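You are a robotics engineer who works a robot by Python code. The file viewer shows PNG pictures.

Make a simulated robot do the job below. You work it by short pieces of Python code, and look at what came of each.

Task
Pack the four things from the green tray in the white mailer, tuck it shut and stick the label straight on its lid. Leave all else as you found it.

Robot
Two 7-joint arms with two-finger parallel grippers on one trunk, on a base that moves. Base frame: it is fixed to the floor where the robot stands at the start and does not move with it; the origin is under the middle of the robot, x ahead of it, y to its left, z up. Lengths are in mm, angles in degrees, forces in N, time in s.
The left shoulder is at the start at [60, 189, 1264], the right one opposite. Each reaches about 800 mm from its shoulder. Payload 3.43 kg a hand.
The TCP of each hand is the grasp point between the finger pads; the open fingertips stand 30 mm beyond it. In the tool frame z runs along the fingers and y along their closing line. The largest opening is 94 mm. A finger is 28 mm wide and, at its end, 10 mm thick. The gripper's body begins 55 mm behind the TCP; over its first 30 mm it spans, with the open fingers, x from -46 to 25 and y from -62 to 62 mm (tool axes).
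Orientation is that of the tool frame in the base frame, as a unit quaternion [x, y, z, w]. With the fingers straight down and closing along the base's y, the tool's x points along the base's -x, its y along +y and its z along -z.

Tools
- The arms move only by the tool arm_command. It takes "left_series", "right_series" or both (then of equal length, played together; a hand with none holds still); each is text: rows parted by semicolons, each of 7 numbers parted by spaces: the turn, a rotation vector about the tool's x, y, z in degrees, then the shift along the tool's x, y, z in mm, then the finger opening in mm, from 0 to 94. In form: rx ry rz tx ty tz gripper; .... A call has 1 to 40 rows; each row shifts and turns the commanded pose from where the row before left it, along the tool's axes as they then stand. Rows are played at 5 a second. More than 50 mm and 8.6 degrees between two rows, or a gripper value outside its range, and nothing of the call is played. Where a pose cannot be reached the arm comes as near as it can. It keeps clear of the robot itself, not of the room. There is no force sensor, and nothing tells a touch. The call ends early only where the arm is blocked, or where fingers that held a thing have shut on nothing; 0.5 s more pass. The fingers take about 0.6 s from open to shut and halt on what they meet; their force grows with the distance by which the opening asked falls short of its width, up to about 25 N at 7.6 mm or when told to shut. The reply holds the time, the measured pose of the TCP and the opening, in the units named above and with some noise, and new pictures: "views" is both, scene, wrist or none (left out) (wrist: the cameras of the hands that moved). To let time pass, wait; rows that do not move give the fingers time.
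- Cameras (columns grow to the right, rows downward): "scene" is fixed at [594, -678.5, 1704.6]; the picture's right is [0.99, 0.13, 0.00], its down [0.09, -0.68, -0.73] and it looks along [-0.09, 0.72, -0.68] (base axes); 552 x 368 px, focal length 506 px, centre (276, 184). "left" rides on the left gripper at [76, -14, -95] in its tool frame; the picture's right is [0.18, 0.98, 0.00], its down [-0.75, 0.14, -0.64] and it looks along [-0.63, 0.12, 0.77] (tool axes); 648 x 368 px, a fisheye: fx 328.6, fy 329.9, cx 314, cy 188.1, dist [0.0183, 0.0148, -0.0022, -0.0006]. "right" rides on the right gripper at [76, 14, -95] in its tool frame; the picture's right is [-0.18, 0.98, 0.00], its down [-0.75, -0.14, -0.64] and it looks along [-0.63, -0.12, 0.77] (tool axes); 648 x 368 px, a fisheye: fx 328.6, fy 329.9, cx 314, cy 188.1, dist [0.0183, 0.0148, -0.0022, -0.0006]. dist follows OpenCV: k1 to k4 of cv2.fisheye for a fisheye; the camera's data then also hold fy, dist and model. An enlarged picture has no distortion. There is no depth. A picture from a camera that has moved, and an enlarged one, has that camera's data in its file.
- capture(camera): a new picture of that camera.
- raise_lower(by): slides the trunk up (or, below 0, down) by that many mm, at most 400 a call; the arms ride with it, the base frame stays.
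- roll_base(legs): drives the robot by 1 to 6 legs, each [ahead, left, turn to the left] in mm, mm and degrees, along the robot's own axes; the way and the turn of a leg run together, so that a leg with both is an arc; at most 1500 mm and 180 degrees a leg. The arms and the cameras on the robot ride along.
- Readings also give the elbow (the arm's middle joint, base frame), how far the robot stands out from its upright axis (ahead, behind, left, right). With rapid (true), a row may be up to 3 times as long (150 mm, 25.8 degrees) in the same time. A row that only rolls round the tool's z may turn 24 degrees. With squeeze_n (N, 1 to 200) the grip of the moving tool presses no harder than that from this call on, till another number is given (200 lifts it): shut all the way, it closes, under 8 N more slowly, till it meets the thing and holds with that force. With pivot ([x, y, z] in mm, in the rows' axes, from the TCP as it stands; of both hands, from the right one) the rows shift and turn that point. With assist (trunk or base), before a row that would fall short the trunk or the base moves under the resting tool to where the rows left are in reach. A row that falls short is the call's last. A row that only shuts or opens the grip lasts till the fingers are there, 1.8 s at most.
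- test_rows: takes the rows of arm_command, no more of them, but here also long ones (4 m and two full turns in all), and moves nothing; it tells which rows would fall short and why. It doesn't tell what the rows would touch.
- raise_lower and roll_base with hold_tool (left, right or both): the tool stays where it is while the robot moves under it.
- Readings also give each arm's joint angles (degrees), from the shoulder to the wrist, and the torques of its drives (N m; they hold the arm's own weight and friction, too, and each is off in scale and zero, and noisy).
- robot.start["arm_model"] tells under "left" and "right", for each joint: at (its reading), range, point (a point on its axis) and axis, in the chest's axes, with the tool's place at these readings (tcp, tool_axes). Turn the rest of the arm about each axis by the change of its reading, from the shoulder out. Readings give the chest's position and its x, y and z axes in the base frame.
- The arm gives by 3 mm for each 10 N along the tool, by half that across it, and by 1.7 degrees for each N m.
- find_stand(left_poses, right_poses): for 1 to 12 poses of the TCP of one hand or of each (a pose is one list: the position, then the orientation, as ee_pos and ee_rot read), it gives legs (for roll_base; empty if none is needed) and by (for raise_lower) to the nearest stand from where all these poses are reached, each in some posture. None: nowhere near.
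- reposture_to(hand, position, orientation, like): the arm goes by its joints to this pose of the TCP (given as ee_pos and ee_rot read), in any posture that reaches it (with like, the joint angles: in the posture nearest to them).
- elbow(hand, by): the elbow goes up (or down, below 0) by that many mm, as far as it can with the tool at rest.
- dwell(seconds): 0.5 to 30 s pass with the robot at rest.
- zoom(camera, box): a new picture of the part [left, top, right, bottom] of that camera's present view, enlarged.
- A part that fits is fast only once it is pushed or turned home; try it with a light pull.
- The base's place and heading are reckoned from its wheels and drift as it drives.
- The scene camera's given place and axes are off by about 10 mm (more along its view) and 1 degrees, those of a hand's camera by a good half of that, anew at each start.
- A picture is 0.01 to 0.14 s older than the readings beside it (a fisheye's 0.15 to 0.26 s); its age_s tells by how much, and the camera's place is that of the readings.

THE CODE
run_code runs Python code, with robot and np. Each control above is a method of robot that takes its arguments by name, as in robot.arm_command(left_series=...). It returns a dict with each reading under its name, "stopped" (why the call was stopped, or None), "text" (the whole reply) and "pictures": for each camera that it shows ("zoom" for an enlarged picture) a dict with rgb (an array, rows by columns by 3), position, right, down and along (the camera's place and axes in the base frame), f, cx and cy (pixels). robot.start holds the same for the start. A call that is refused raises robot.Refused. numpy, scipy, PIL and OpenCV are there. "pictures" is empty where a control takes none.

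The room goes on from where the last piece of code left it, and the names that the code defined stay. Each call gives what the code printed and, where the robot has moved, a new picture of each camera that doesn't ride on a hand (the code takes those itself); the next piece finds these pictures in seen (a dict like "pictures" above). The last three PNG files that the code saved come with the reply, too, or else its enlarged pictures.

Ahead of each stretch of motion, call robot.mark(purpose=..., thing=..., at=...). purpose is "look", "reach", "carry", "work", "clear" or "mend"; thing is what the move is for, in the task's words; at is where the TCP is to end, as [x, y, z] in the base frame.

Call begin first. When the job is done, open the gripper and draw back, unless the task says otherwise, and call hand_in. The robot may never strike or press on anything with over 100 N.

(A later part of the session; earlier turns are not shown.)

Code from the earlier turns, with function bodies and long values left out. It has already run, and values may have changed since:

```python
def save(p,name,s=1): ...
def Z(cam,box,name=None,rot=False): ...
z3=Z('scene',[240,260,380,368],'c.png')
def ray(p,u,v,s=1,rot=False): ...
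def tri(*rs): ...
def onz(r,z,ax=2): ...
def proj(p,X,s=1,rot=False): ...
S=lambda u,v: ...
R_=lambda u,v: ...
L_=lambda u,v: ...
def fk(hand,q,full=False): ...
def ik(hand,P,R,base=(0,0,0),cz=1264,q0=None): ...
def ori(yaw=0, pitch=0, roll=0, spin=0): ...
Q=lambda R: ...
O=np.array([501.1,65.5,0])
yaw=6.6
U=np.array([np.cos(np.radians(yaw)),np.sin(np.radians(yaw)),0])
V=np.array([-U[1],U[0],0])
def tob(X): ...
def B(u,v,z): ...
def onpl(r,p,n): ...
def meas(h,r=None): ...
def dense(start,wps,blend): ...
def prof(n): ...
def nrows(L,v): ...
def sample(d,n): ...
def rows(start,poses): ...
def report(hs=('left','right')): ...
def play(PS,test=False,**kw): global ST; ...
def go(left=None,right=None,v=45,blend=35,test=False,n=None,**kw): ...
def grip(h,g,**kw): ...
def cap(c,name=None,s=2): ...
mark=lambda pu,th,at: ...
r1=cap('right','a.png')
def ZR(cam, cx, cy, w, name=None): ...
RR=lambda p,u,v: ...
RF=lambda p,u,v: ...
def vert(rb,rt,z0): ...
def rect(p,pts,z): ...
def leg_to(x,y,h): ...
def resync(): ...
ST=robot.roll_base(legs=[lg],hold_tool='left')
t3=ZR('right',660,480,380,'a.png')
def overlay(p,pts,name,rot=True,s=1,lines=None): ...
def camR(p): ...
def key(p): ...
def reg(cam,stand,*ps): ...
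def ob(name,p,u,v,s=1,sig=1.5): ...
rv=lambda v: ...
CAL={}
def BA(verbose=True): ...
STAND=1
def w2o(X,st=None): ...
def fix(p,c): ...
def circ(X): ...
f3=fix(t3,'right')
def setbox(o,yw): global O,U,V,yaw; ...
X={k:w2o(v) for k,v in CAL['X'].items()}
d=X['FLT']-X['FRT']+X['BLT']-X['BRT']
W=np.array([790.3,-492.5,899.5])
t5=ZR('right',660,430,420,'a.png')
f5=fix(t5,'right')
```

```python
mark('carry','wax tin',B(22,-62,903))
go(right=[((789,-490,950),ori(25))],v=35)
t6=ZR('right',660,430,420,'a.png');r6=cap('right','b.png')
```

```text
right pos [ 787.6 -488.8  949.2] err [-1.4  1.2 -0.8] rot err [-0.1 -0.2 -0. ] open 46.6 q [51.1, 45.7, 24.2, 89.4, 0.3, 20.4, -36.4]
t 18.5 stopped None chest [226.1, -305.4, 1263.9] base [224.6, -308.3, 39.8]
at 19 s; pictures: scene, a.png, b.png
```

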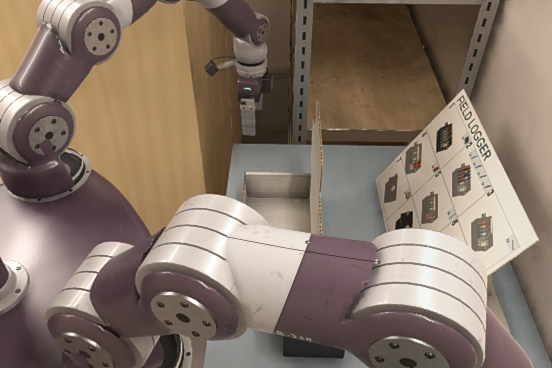

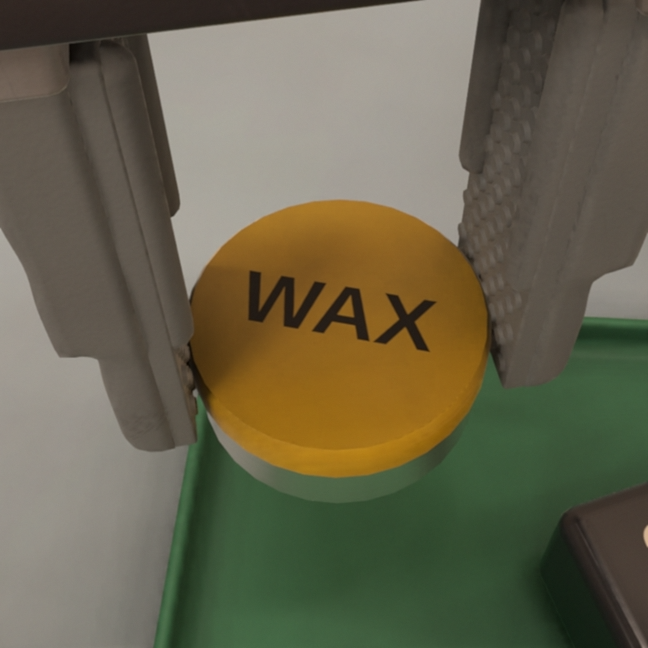

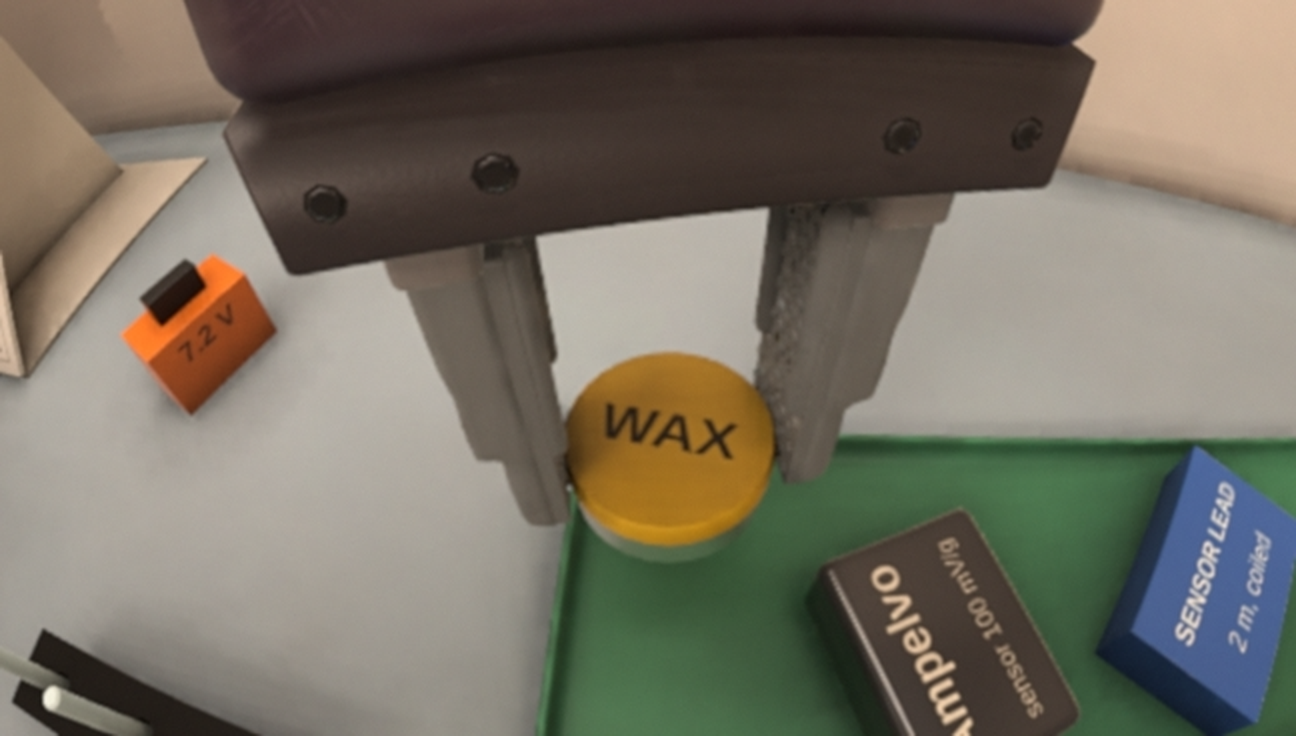

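```python
path=[((770,-470,1000),ori(22)),((590,-290,1003),ori(15)),(B(0,-215,1000),ori(yaw)),(B(5,-62,990),ori(yaw,2))]
go(right=path,test=True)
go(right=path)
r7=cap('right','a.png');l7=cap('left','b.png')
```

```text
every row is in reach
right pos [511.6   6.3 990.3] err [2.  2.3 0.3] rot err [-0.1  0.   0.1] open 46.6 q [-34.8, 45.5, 16.4, 89.5, -4.1, 27.8, 72.0]
t 22.8 stopped None chest [224.6, -303.4, 1261.1] base [224.6, -308.3, 39.8]
at 23 s; pictures: scene, a.png, b.png
```

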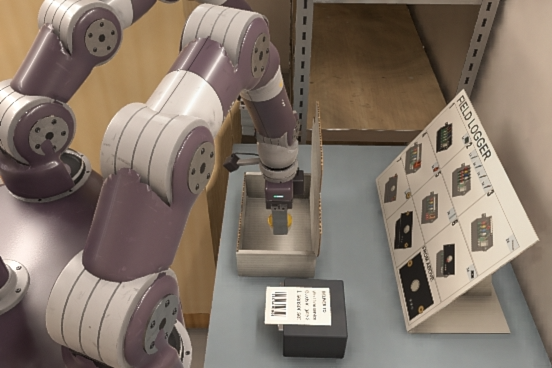

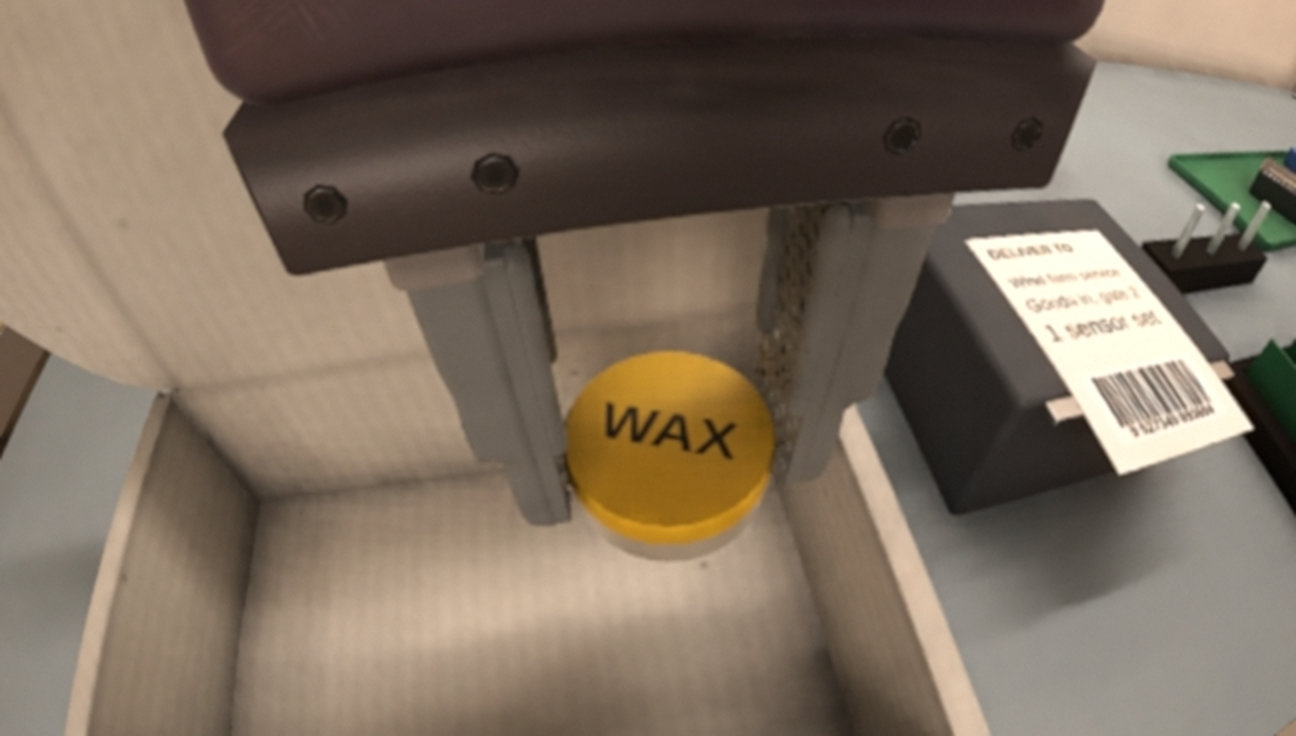

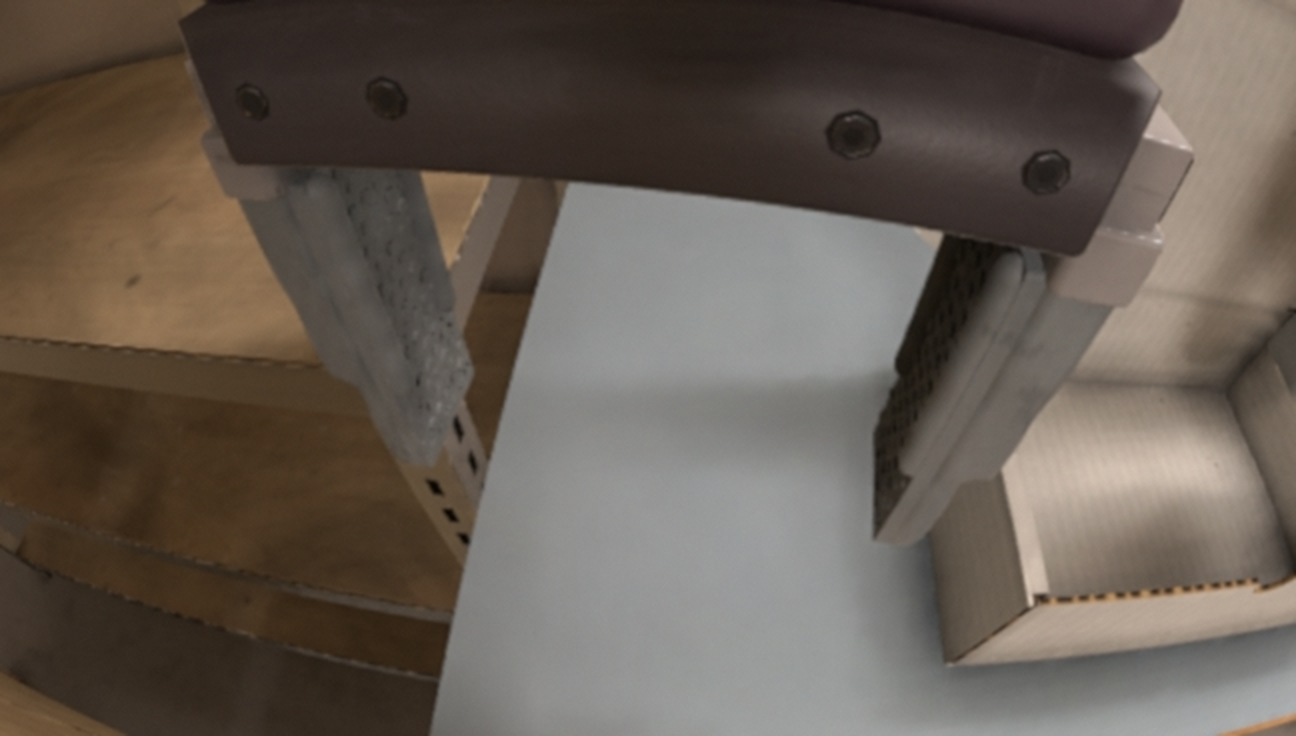

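```python
def boxlines(H=932.7):
    return [[B(-77.7,119.4,H),B(77.7,119.4,H),B(77.7,-119.4,H),B(-77.7,-119.4,H),B(-77.7,119.4,H)],[B(-74.7,111,861),B(74.7,111,861),B(74.7,-111,861),B(-74.7,-111,861)]]
overlay(fix(r7,'right'),None,'a.png',s=2,lines=boxlines())
lab1=ZR('right',1085,350,360);overlay(lab1,None,'b.png',s=2)
fl1=ZR('right',150,330,300,'c.png')
s7=Z('scene',[220,140,340,250])
```

```text
at 23 s; pictures: a.png, b.png, c.png
```

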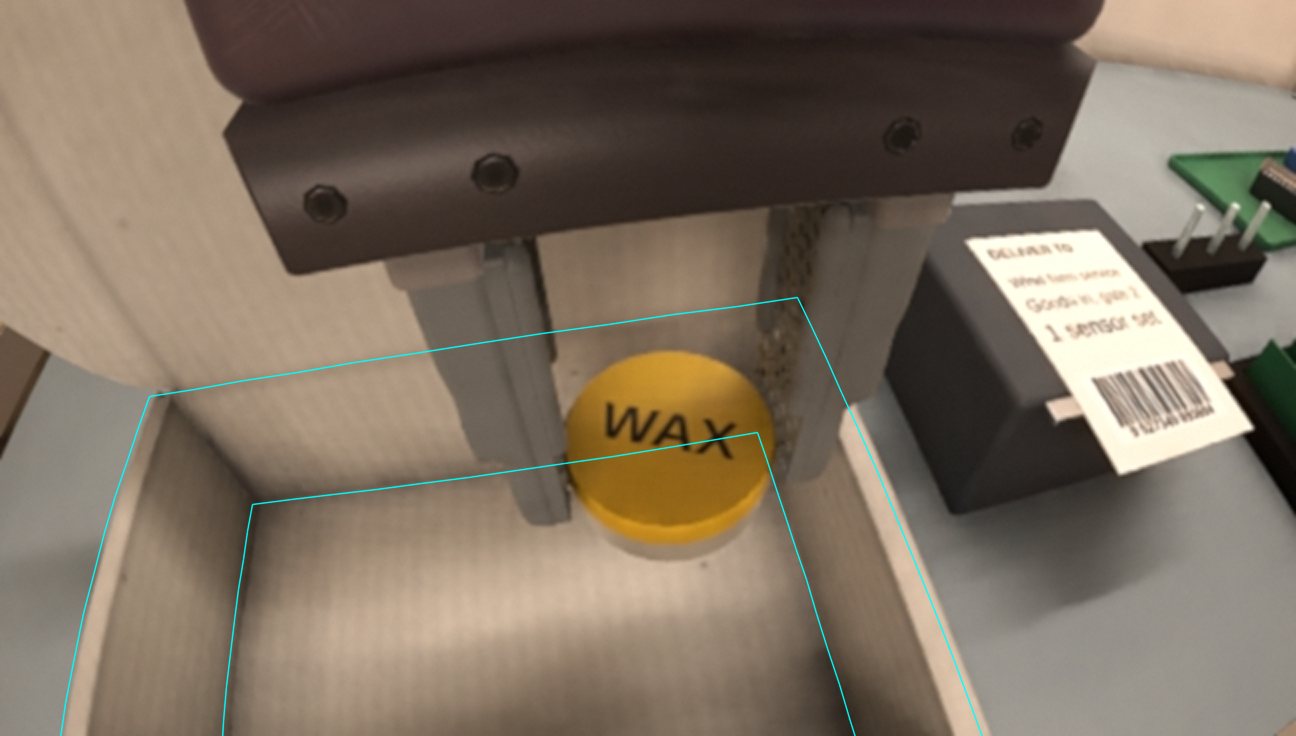

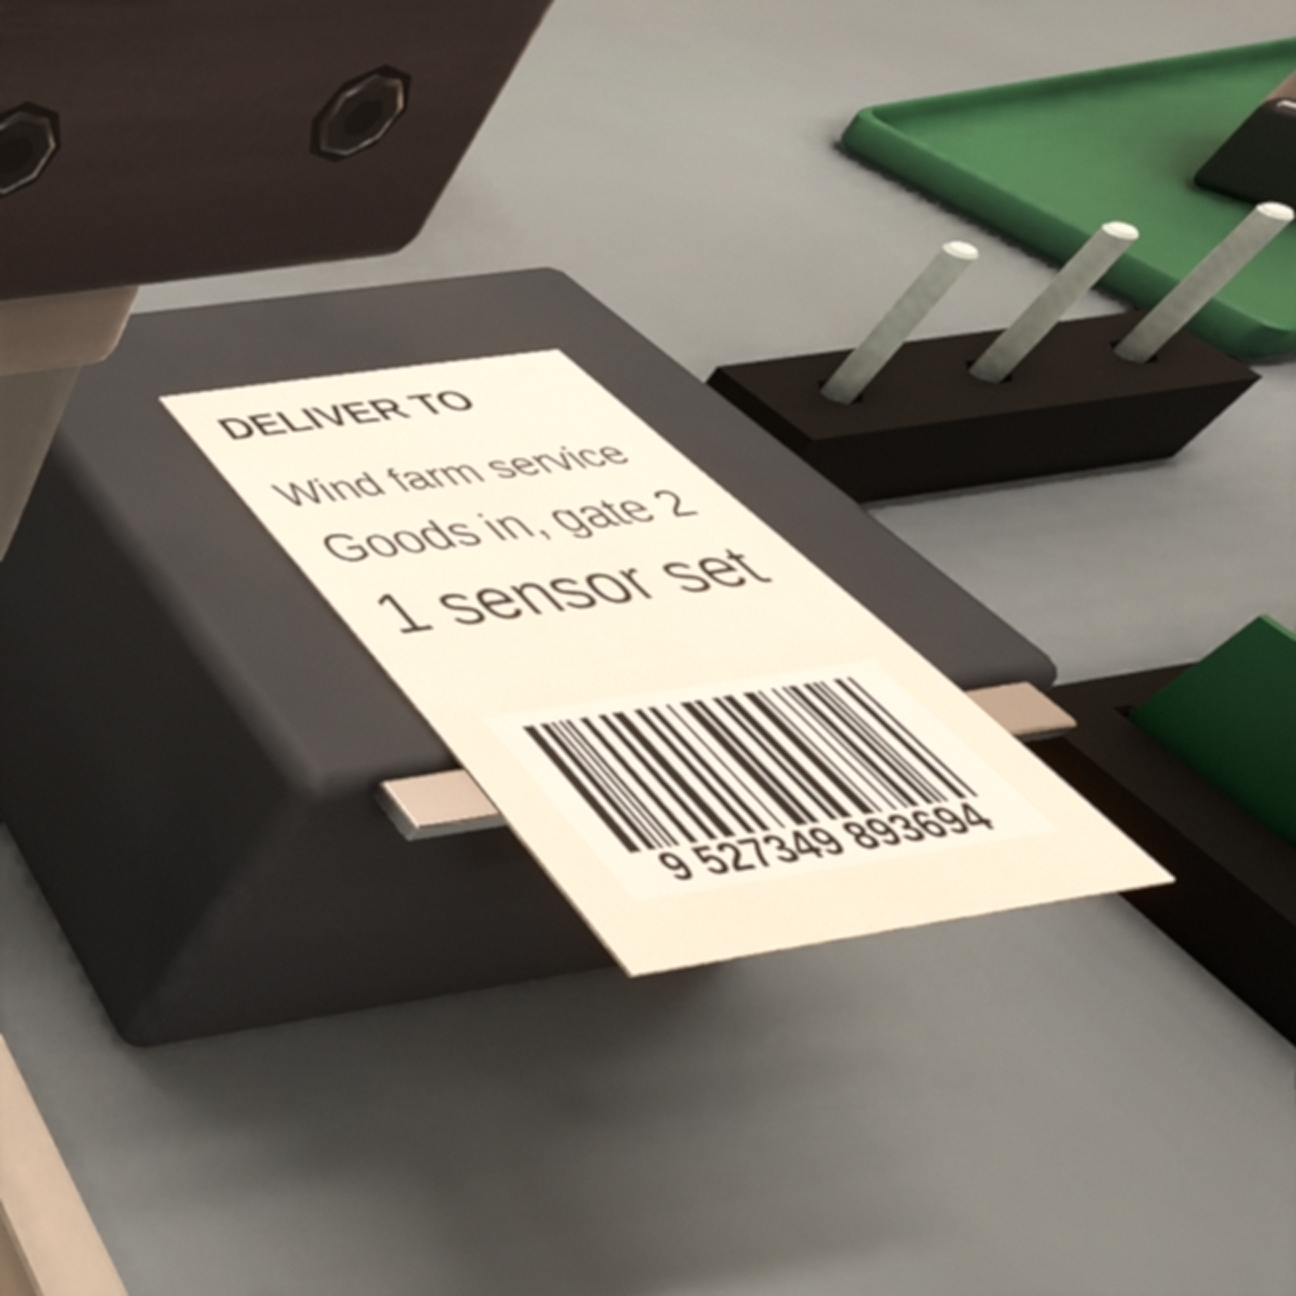

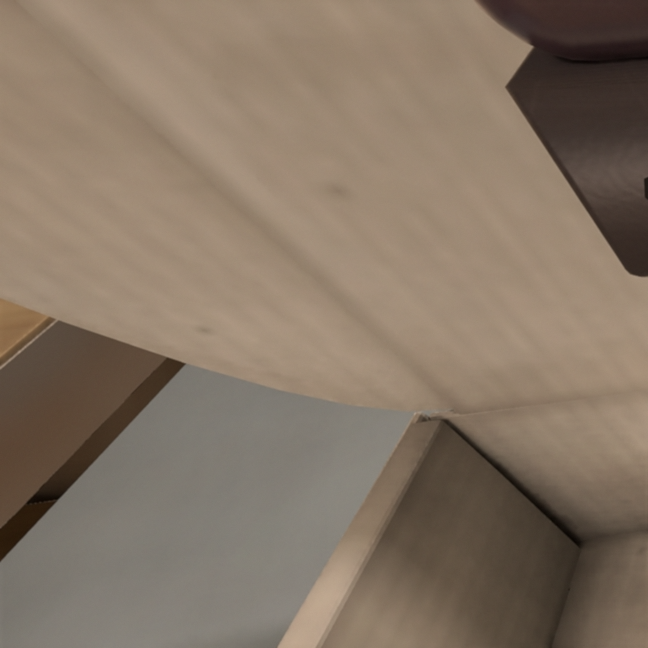

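```python
reg('right',1,r7,t5)
for a in [('BLT',fl1,416,413),('iBLB',fl1,580,545),('sp1',r7,704,565,2,1),('sp3',r7,575,372,2,1),
 ('L1',lab1,158,399,2),('L2',lab1,558,348,2),('L3',lab1,1177,879,2),('L4',lab1,632,976,2),('L1',z3,341,96),('L2',z3,348,222),('L3',z3,121,216),('L4',z3,128,91),
 ('kb',t5,589,470,1,3),('kb',t3,1052,868,2,3),('pin1',lab1,960,250,2),('pin1',r1,260,593,2,1),('pin3',lab1,1274,211,2),('pin3',r1,379,525,2,1)]: ob(*a)
BA()
def boxfromBA():
    X={k:w2o(v) for k,v in CAL['X'].items()};d=X['FLT']-X['FRT']+X['BLT']-X['BRT']
    setbox((X['FLT']+X['FRT']+X['BLT']+X['BRT'])/4,np.degrees(np.arctan2(-d[0],d[1])));print(O,yaw,{k:tob(X[k]) for k in('FLT','FRT','BLT','BRT','iBLB','iBRB','notchL','L1','L2','L3','L4')})
boxfromBA()
```

```text
{'scene': array([ 4.21,  5.97,  1.54,  0.49, -0.36, -0.46]), 'left': array([-0.97, -1.75,  4.69, -0.1 , -0.67,  0.01]), 'right': array([-0.37, -0.43, -3.97,  0.  ,  0.06,  0.3 ])} [[0.   0.   0.  ]
 [2.2  0.85 0.21]] sd [5.61 5.71 5.47 0.29 0.29 0.29 0.82 0.9  1.   0.31 0.26 0.18 0.64 0.58 1.09 0.16 0.17 0.11 0.79 1.05 0.11]
BLT [564.2 193.4 932.7] [1.3 1.  1.1]
BRT [590.3 -44.8 932.9] [1.5 2.  1.1]
FLB [408.9 175.7 858.3] [1.  0.9 1.3]
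FLT [408.2 176.5 932.7] [0.8 0.9 1. ]
FRB [436.2 -61.4 858.4] [1.2 1.1 1.4]
FRT [436.1 -61.7 932.7] [1.2 1.2 1.1]
L1 [ 620.2 -119.4  931.7] [1.6 1.4 1.5]
L2 [ 628.5 -195.5  931.5] [1.7 1.7 1.6]
L3 [ 514.7 -207.4  931.1] [1.4 1.7 1.6]
L4 [ 506.7 -131.3  931.4] [1.2 1.3 1.5]
b1 [ 854.9 -667.   882.2] [2.5 1.7 1.6]
b2 [ 828.2 -715.1  882.2] [2.4 1.9 1.6]
b3 [ 755.  -673.2  882.2] [1.9 1.5 1.6]
b3b [ 754.9 -673.3  861.6] [2.  1.5 1.6]
b4 [ 781.1 -625.6  882.3] [2.  1.4 1.6]
b4b [ 781.1 -625.6  861.6] [2.  1.4 1.6]
case1 [ 660.1 -687.9  922.7] [2.7 2.6 2.5]
case2 [ 639.5 -517.   924.9] [1.7 1.1 1.7]
iBLB [560.1 184.4 860.9] [1.5 1.4 1.4]
iBRB [585.6 -36.7 860.9] [1.6 1.8 1.4]
k1 [ 811.8 -568.5  886.3] [2.6 1.6 2.1]
k2 [ 754.7 -606.3  886.3] [2.1 1.7 2. ]
kb [ 786.2 -529.1  858.9] [3.4 1.9 7.4]
notchL [423.   68.4 932. ] [1.  1.  1.2]
pin1 [ 675.3 -321.2  915.4] [1.9 1.5 1.8]
pin3 [ 685.  -401.6  914.7] [2.2 1.5 2. ]
plate [ 501.3 -516.4  858.4] [1.6 1.9 1.5]
sp1 [527.3  -5.  860.9] [1.2 1.1 1.4]
sp2 [568.9  24.3 860.9] [1.3 1.3 1.4]
sp3 [578.8  36.1 913.1] [1.5 1.1 1.5]
stud [ 804.  -754.1  884.5] [2.9 2.8 2.2]
waxX [ 798.6 -503.8  878.8] [1.9 1.2 2.3]
[498.3  63.7   0. ] 6.264149722476563 {'FLT': array([-78.5, 120.2, 932.7]), 'FRT': array([ -77.6, -119.6,  932.7]), 'BLT': array([ 78.5, 119.5, 932.7]), 'BRT': array([  77.6, -120.1,  932.9]), 'iBLB': array([ 73.4, 111. , 860.9]), 'iBRB': array([  73.8, -111.6,  860.9]), 'notchL': array([-75.9,  11.2, 932. ]), 'L1': array([  98.8, -197.6,  931.7]), 'L2': array([  98.4, -274.2,  931.5]), 'L3': array([ -16. , -273.2,  931.1]), 'L4': array([ -15.3, -196.6,  931.4])}
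at 23 s; pictures: none, as the robot has not moved
```

```python
mark('carry','wax tin',B(20,-62,902))
go(right=[(B(20,-62,935),ori(yaw,2)),(B(20,-62,902),ori(yaw,2))],v=30)
mark('clear','wax tin',B(5,-62,990))
grip('right',55)
t8=cap('right','b.png')
K=np.array([766.6,-570.8,950])
mark('reach','black sensor box from the green tray',K)
go(right=[(B(12,-62,975),ori(yaw,1),55),(B(3,-90,998),ori(yaw),60),(B(0,-215,1000),ori(0),70),((590,-290,1000),ori(-15),80),(K+[-15,25,35],ori(-52),82),(K,ori(-56.5),82)],blend=25)
r9=cap('right','a.png');t9=ZR('right',660,520,420,'c.png')
```

```text
right pos [526.8   5.  902.2] err [1.8 0.7 0.2] rot err [-0.1 -0.1  0.3] open 46.6 q [-32.9, 58.9, 18.4, 80.3, -5.2, 21.6, 71.2]
t 24.2 stopped None chest [224.8, -303.3, 1261.1] base [224.6, -308.3, 39.8]
right pos [526.3   5.5 902.5] err [1.3 1.2 0.5] rot err [-0.1 -0.1  0.2] open 55.6 q [-33.0, 58.9, 18.4, 80.2, -5.2, 21.8, 71.3]
t 25.0 stopped None chest [224.7, -303.4, 1261.1] base [224.6, -308.3, 39.8]
right pos [ 769.7 -569.9  948.6] err [ 3.1  0.9 -1.4] rot err [ 0.2 -0.1  0.3] open 80.5 q [62.9, 47.1, 21.0, 90.5, 0.7, 21.4, 32.8]
t 29.8 stopped None chest [224.6, -305.6, 1258.9] base [224.6, -308.3, 39.8]
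at 30 s; pictures: scene, b.png, a.png, c.png
```

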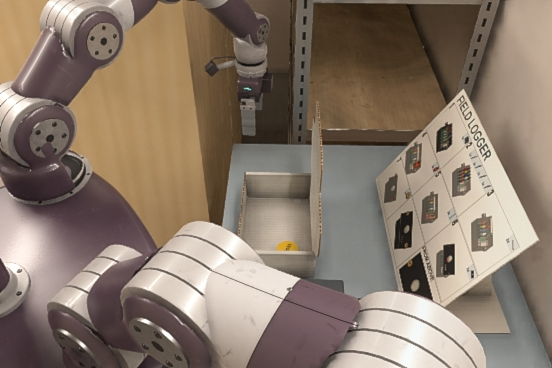

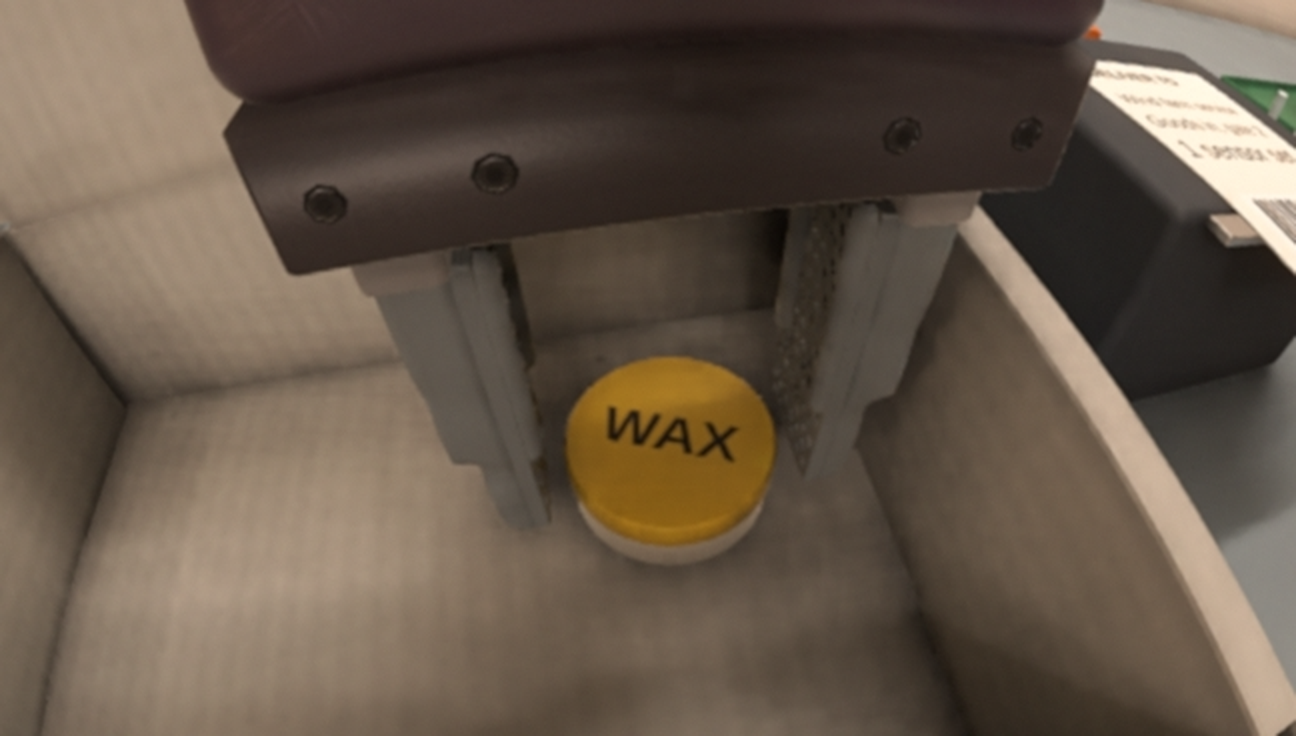

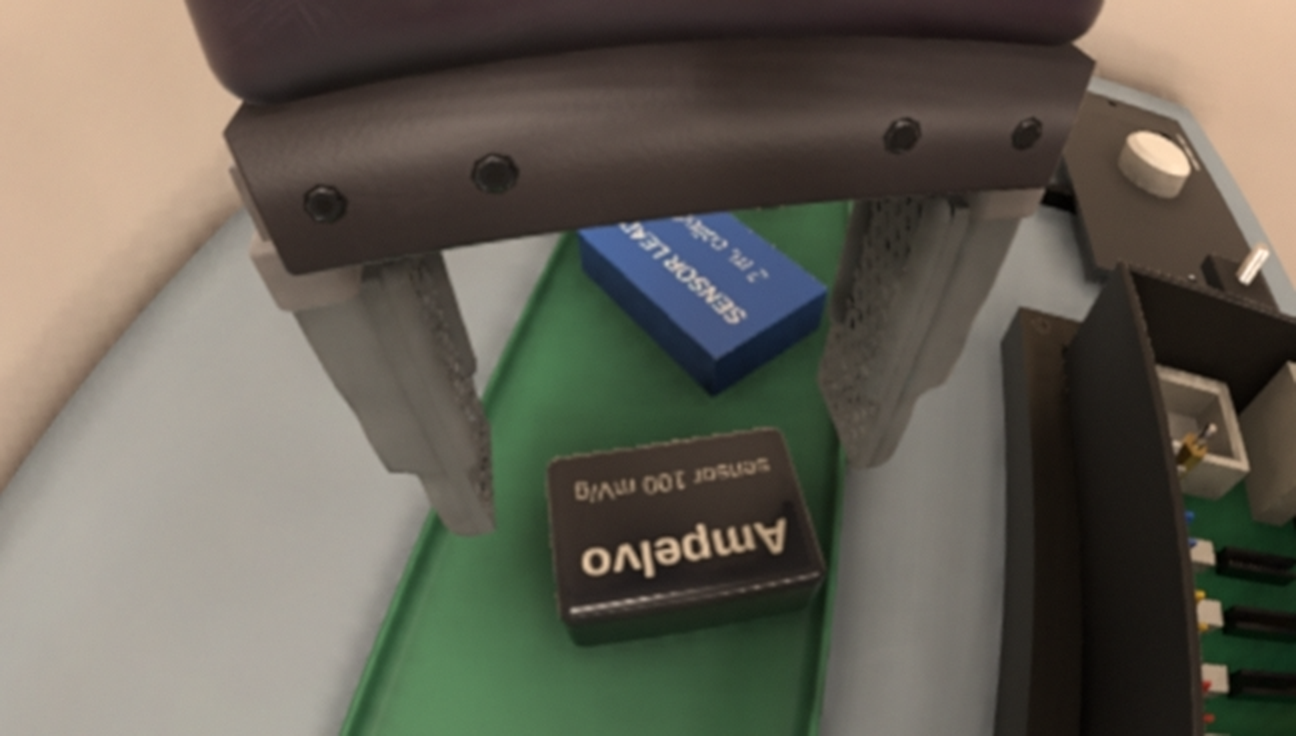

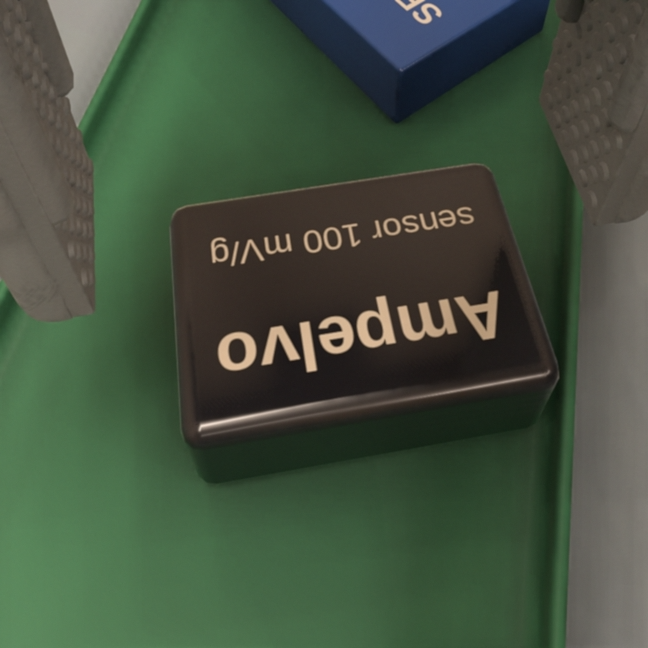

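```python
f9=fix(t9,'right')
Xk=rect(f9,[(170,207),(490,162),(561,381),(184,449)],884.5)
c=Xk.mean(0);assert np.linalg.norm(c[:2]-K[:2])<7
Kg=np.array([c[0]-1.5,c[1]-0.5,904.5])
mark('reach','black sensor box from the green tray',Kg)
go(right=[(Kg,ori(-56.5))],v=30)
grip('right',0,squeeze_n=15)
zK=ST['right_ee_pos'][2]
t10=ZR('right',660,430,480,'a.png')
assert 62<ST['right_opening']<74
mark('carry','black sensor box',B(5,-9,zK))
path=[(Kg+[0,0,75],ori(-56.5)),((725,-505,1005),ori(-40)),((590,-290,1005),ori(10)),(B(0,-215,1003),ori(45)),(B(0,-9,992),ori(yaw+90))]
go(right=path,test=True)
go(right=path,blend=28)
r10=cap('right','b.png');s10=Z('scene',[220,140,340,270],'c.png')
```

```text
centre [ 765.2 -570.7  884.5] len [70.4 49.4 69.8 50.3] ang [-147.9  121.9   32.8  -57.4]
right pos [ 764.6 -570.1  904.5] err [0.9 1.1 0. ] rot err [ 0.3 -0.  -0.2] open 80.5 q [63.1, 53.8, 22.3, 86.1, 0.7, 17.8, 32.9]
t 30.7 stopped None chest [224.6, -305.5, 1258.9] base [224.6, -308.3, 39.8]
right pos [ 765.1 -570.9  903.8] err [ 1.4  0.3 -0.7] rot err [ 0.4 -0.2 -0.3] open 69.6 q [63.1, 53.7, 22.4, 86.3, 1.2, 17.5, 32.5]
t 31.7 stopped None chest [224.5, -305.4, 1258.9] base [224.6, -308.3, 39.8]
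every row is in reach
right pos [500.6  57.4 990.6] err [ 1.3  2.6 -1.4] rot err [0.2 0.  0.1] open 69.6 q [-36.8, 51.1, 15.6, 74.9, 0.1, 38.2, -19.7]
t 37.5 stopped None chest [225.1, -302.4, 1255.6] base [224.6, -308.3, 39.8]
at 38 s; pictures: scene, a.png, b.png, c.png
```

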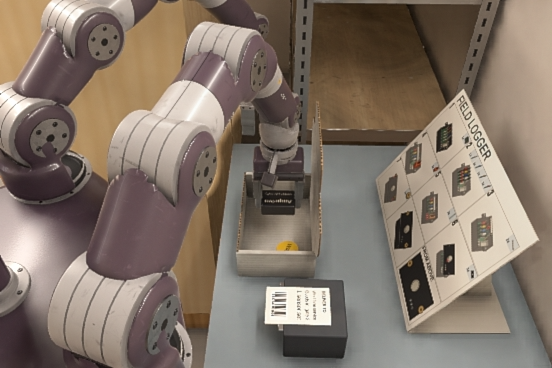

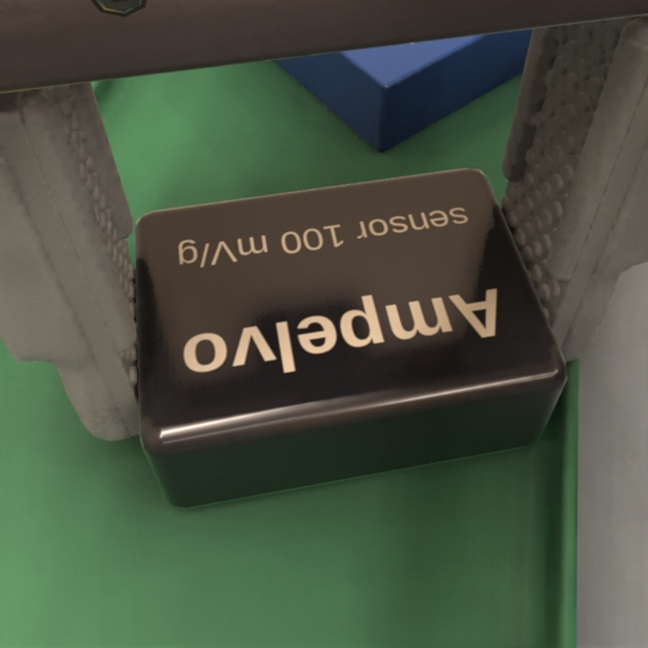

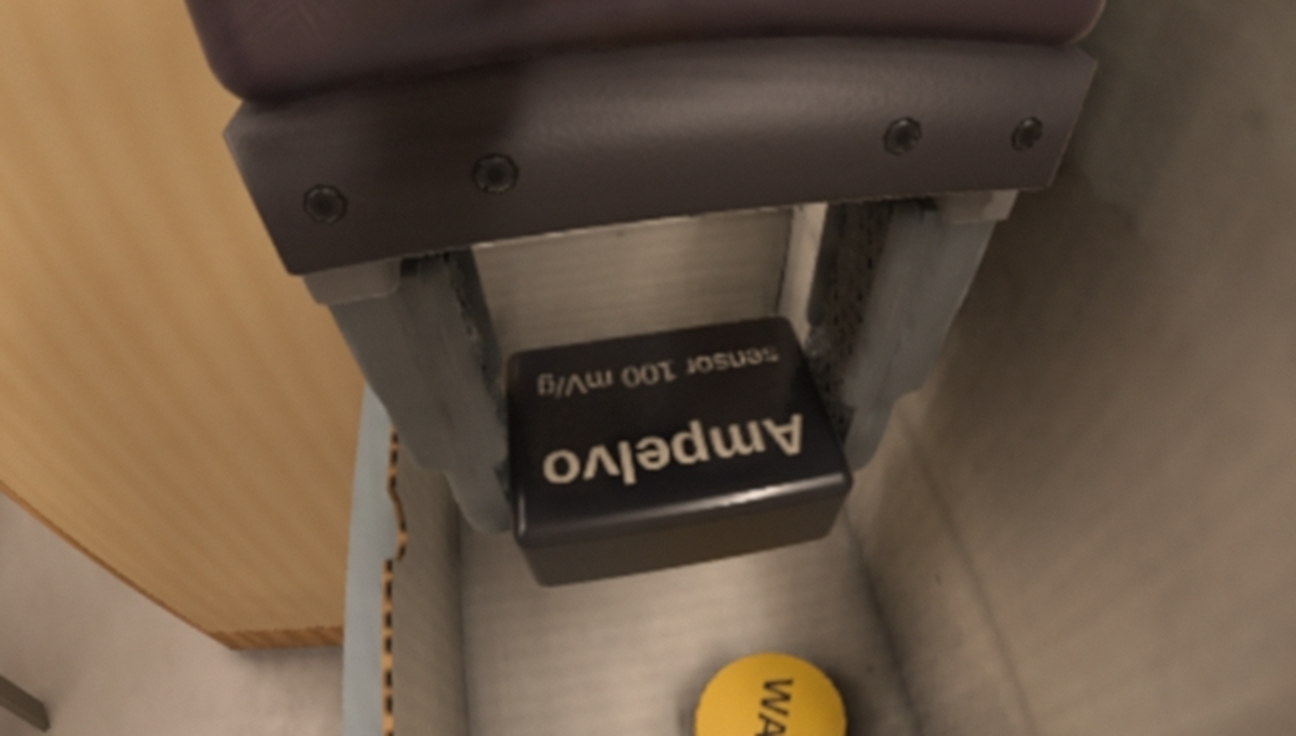

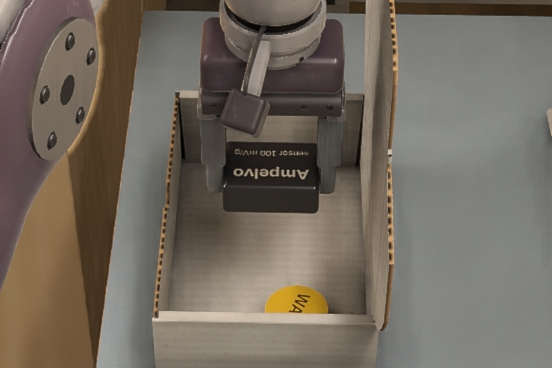

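```python
f=fix(t8,'right');cw,dw=circ([onz(RF(f,*a),878) for a in [(668,356),(567,440),(774,440),(670,528)]]);print(tob([*cw,0]),dw)
pl=B(4,-9,904.5)
mark('carry','black sensor box',pl)
go(right=[(B(4,-9,940),None),(pl,None)],v=30)
mark('clear','black sensor box',B(0,-9,990))
grip('right',79)
t11=cap('right','b.png')
Bc=w2o((CAL['X']['b1']+CAL['X']['b2']+CAL['X']['b3']+CAL['X']['b4'])/4);Bc[2]=950;print(Bc)
mark('reach','blue lead box from the green tray',Bc)
go(right=[(B(2,-9,975),None),(B(0,-45,998),ori(88)),(B(0,-215,1000),ori(45)),((590,-290,1000),ori(15)),(Bc+[-18,30,35],ori(-26),70),(Bc,ori(-29.5),70)],blend=25)
r12=cap('right','a.png');t12=ZR('right',660,520,420,'c.png')
```

```text
[ 21.4 -61.9   0. ] 45.912237510258116
right pos [504.4  57.4 906.2] err [1.1 2.2 1.7] rot err [ 0.1 -0.1  0.1] open 69.6 q [-36.3, 63.6, 16.9, 66.9, 0.1, 32.3, -20.1]
t 38.6 stopped None chest [225.2, -302.2, 1255.7] base [224.6, -308.3, 39.8]
right pos [505.7  56.2 904.2] err [ 2.4  1.  -0.3] rot err [ 0.1 -0.1  0.1] open 78.6 q [-36.3, 63.6, 16.9, 66.8, 0.1, 32.5, -20.2]
t 39.3 stopped None chest [225.0, -302.5, 1255.7] base [224.6, -308.3, 39.8]
[ 800.7 -673.5  950. ]
right pos [ 802.5 -672.7  947.8] err [ 1.8  0.8 -2.2] rot err [ 0.2 -0.1  0.3] open 69.4 q [72.6, 55.0, 24.9, 62.2, 0.4, 37.8, -3.7]
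t 45.1 stopped None chest [225.0, -305.0, 1260.8] base [224.6, -308.3, 39.8]
at 45 s; pictures: scene, b.png, a.png, c.png
```

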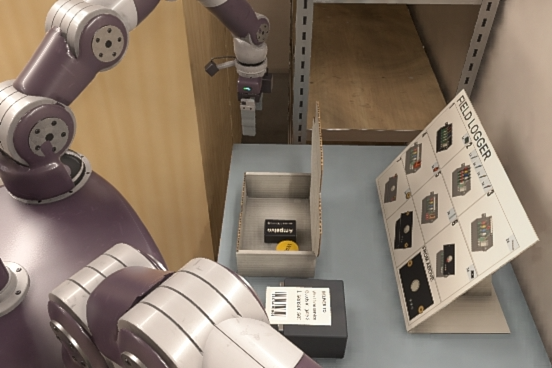

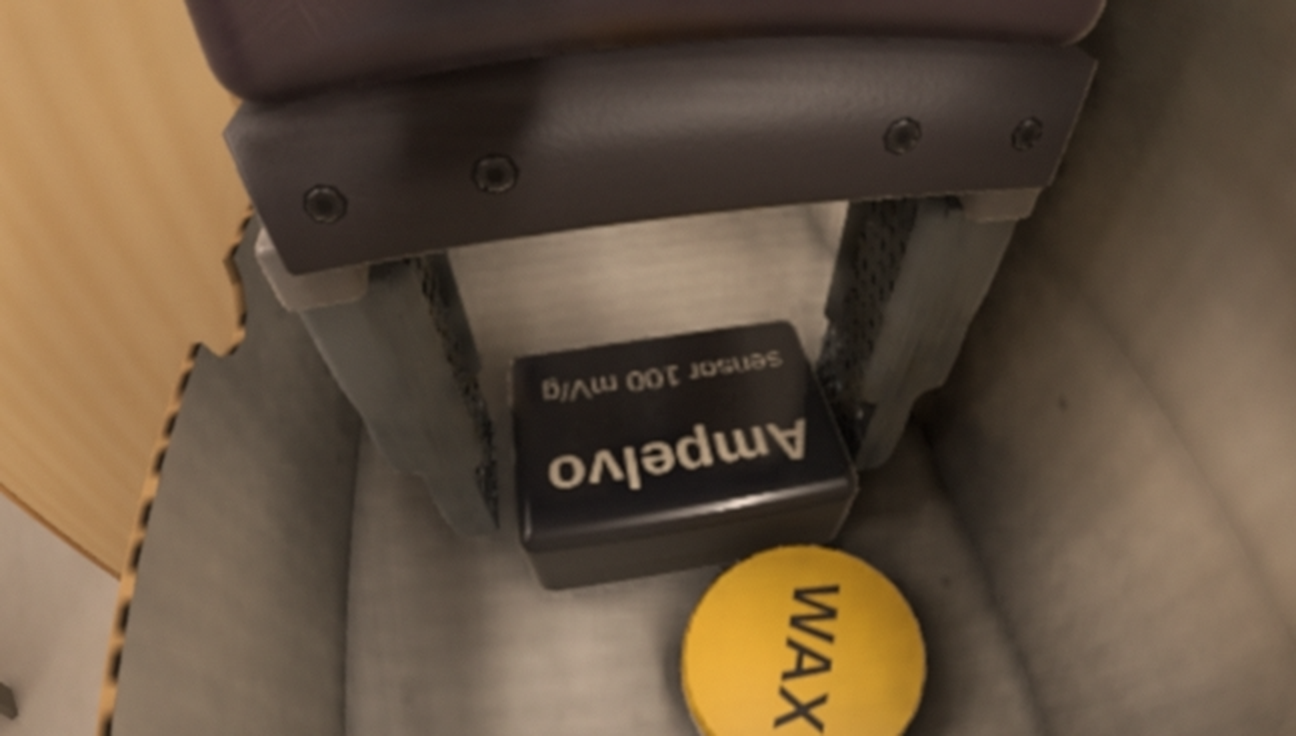

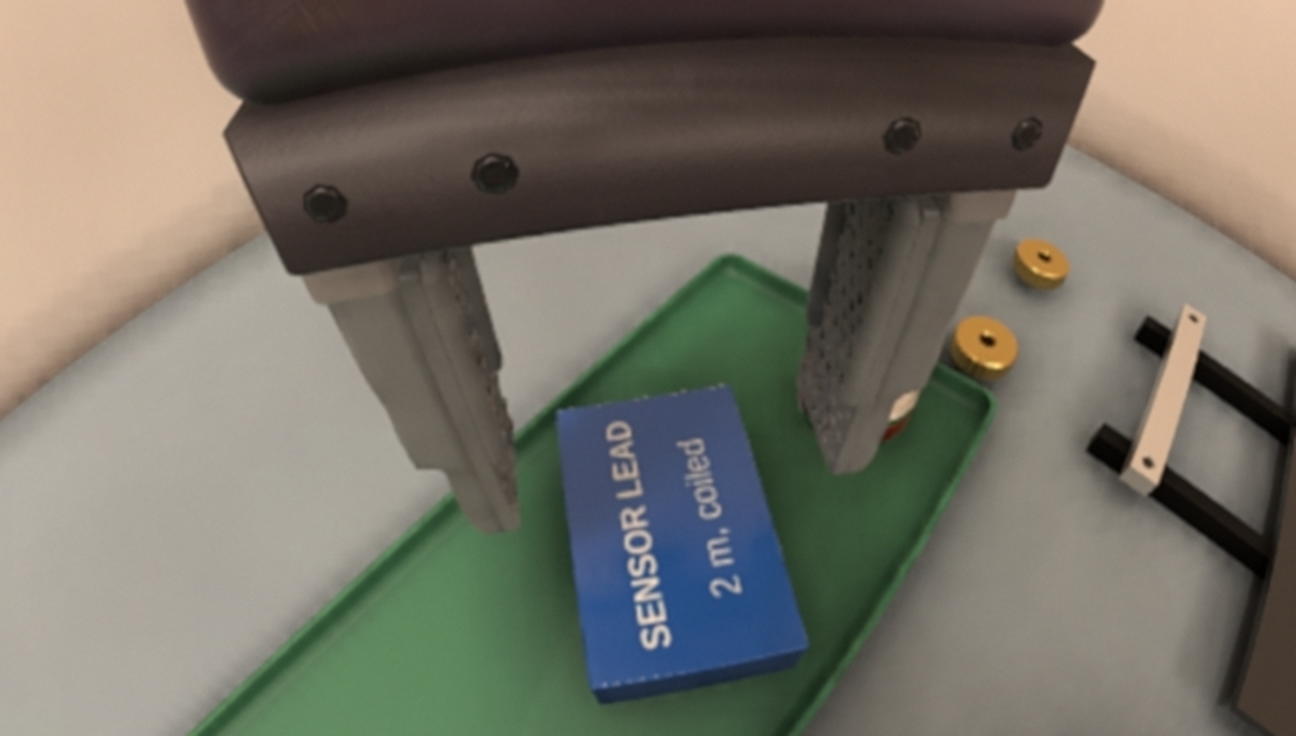

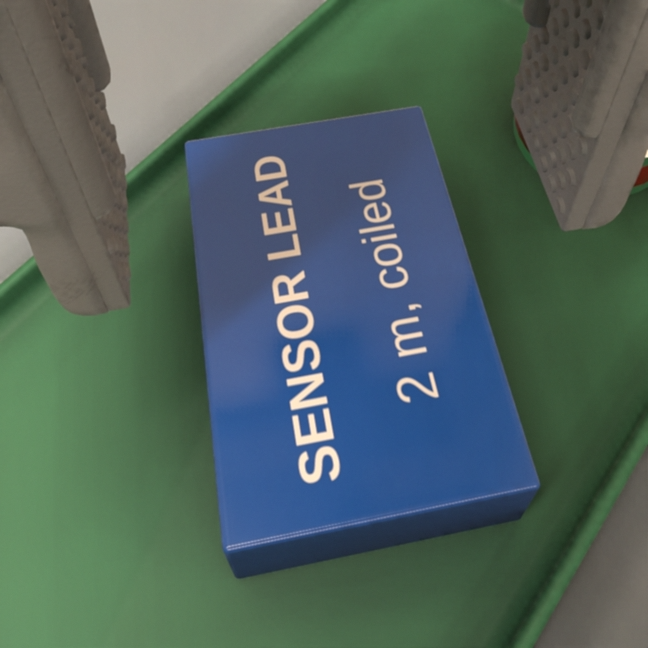

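```python
f=fix(t12,'right')
Xb=rect(f,[(184,141),(420,105),(541,487),(224,553)],882)
c=Xb.mean(0);assert np.linalg.norm(c[:2]-Bc[:2])<7
Bg=np.array([c[0]-1.5,c[1]-0.5,902])
mark('reach','blue lead box from the green tray',Bg)
go(right=[(Bg,ori(-29.5))],v=30)
grip('right',0,squeeze_n=12)
zB=ST['right_ee_pos'][2]
t13=cap('right','a.png')
assert 50<ST['right_opening']<59
pl=B(12,59,zB+0.5)
mark('carry','blue lead box',pl)
path=[(Bg+[0,0,75],None),((750,-580,1003),ori(-22)),((590,-290,1003),ori(0)),(B(0,-215,1002),ori(yaw)),(B(8,59,1000),ori(yaw)),(B(12,59,945),ori(yaw))]
go(right=path,test=True)
go(right=path,blend=25)
r14=cap('right','b.png');s14=Z('scene',[220,130,340,270],'c.png');l14=ZR('left',1100,400,400)
```

```text
centre [ 801.6 -673.3  882. ] len [54.8 84.6 54.7 84.8] ang [-119.7  150.6   60.5  -29.4]
right pos [ 800.7 -673.4  898.7] err [ 0.6  0.4 -3.3] rot err [0.3 0.1 0.3] open 69.4 q [72.6, 62.6, 24.8, 57.5, 0.4, 35.2, -3.8]
t 46.0 stopped None chest [225.2, -305.0, 1260.8] base [224.6, -308.3, 39.8]
right pos [ 800.4 -673.1  899.1] err [ 0.3  0.7 -2.9] rot err [ 0.4  0.  -0.2] open 54.2 q [72.6, 62.5, 24.8, 57.6, 0.5, 35.2, -3.4]
t 47.4 stopped None chest [225.0, -304.9, 1260.8] base [224.6, -308.3, 39.8]
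every row is in reach
right pos [504.9 125.4 944.8] err [ 1.1  1.7 -0.2] rot err [ 0.1 -0.1  0.2] open 54.2 q [-38.0, 71.4, 13.8, 42.9, -0.2, 51.6, 71.7]
t 53.3 stopped None chest [224.7, -302.5, 1262.1] base [224.6, -308.3, 39.8]
at 53 s; pictures: scene, a.png, b.png, c.png
```

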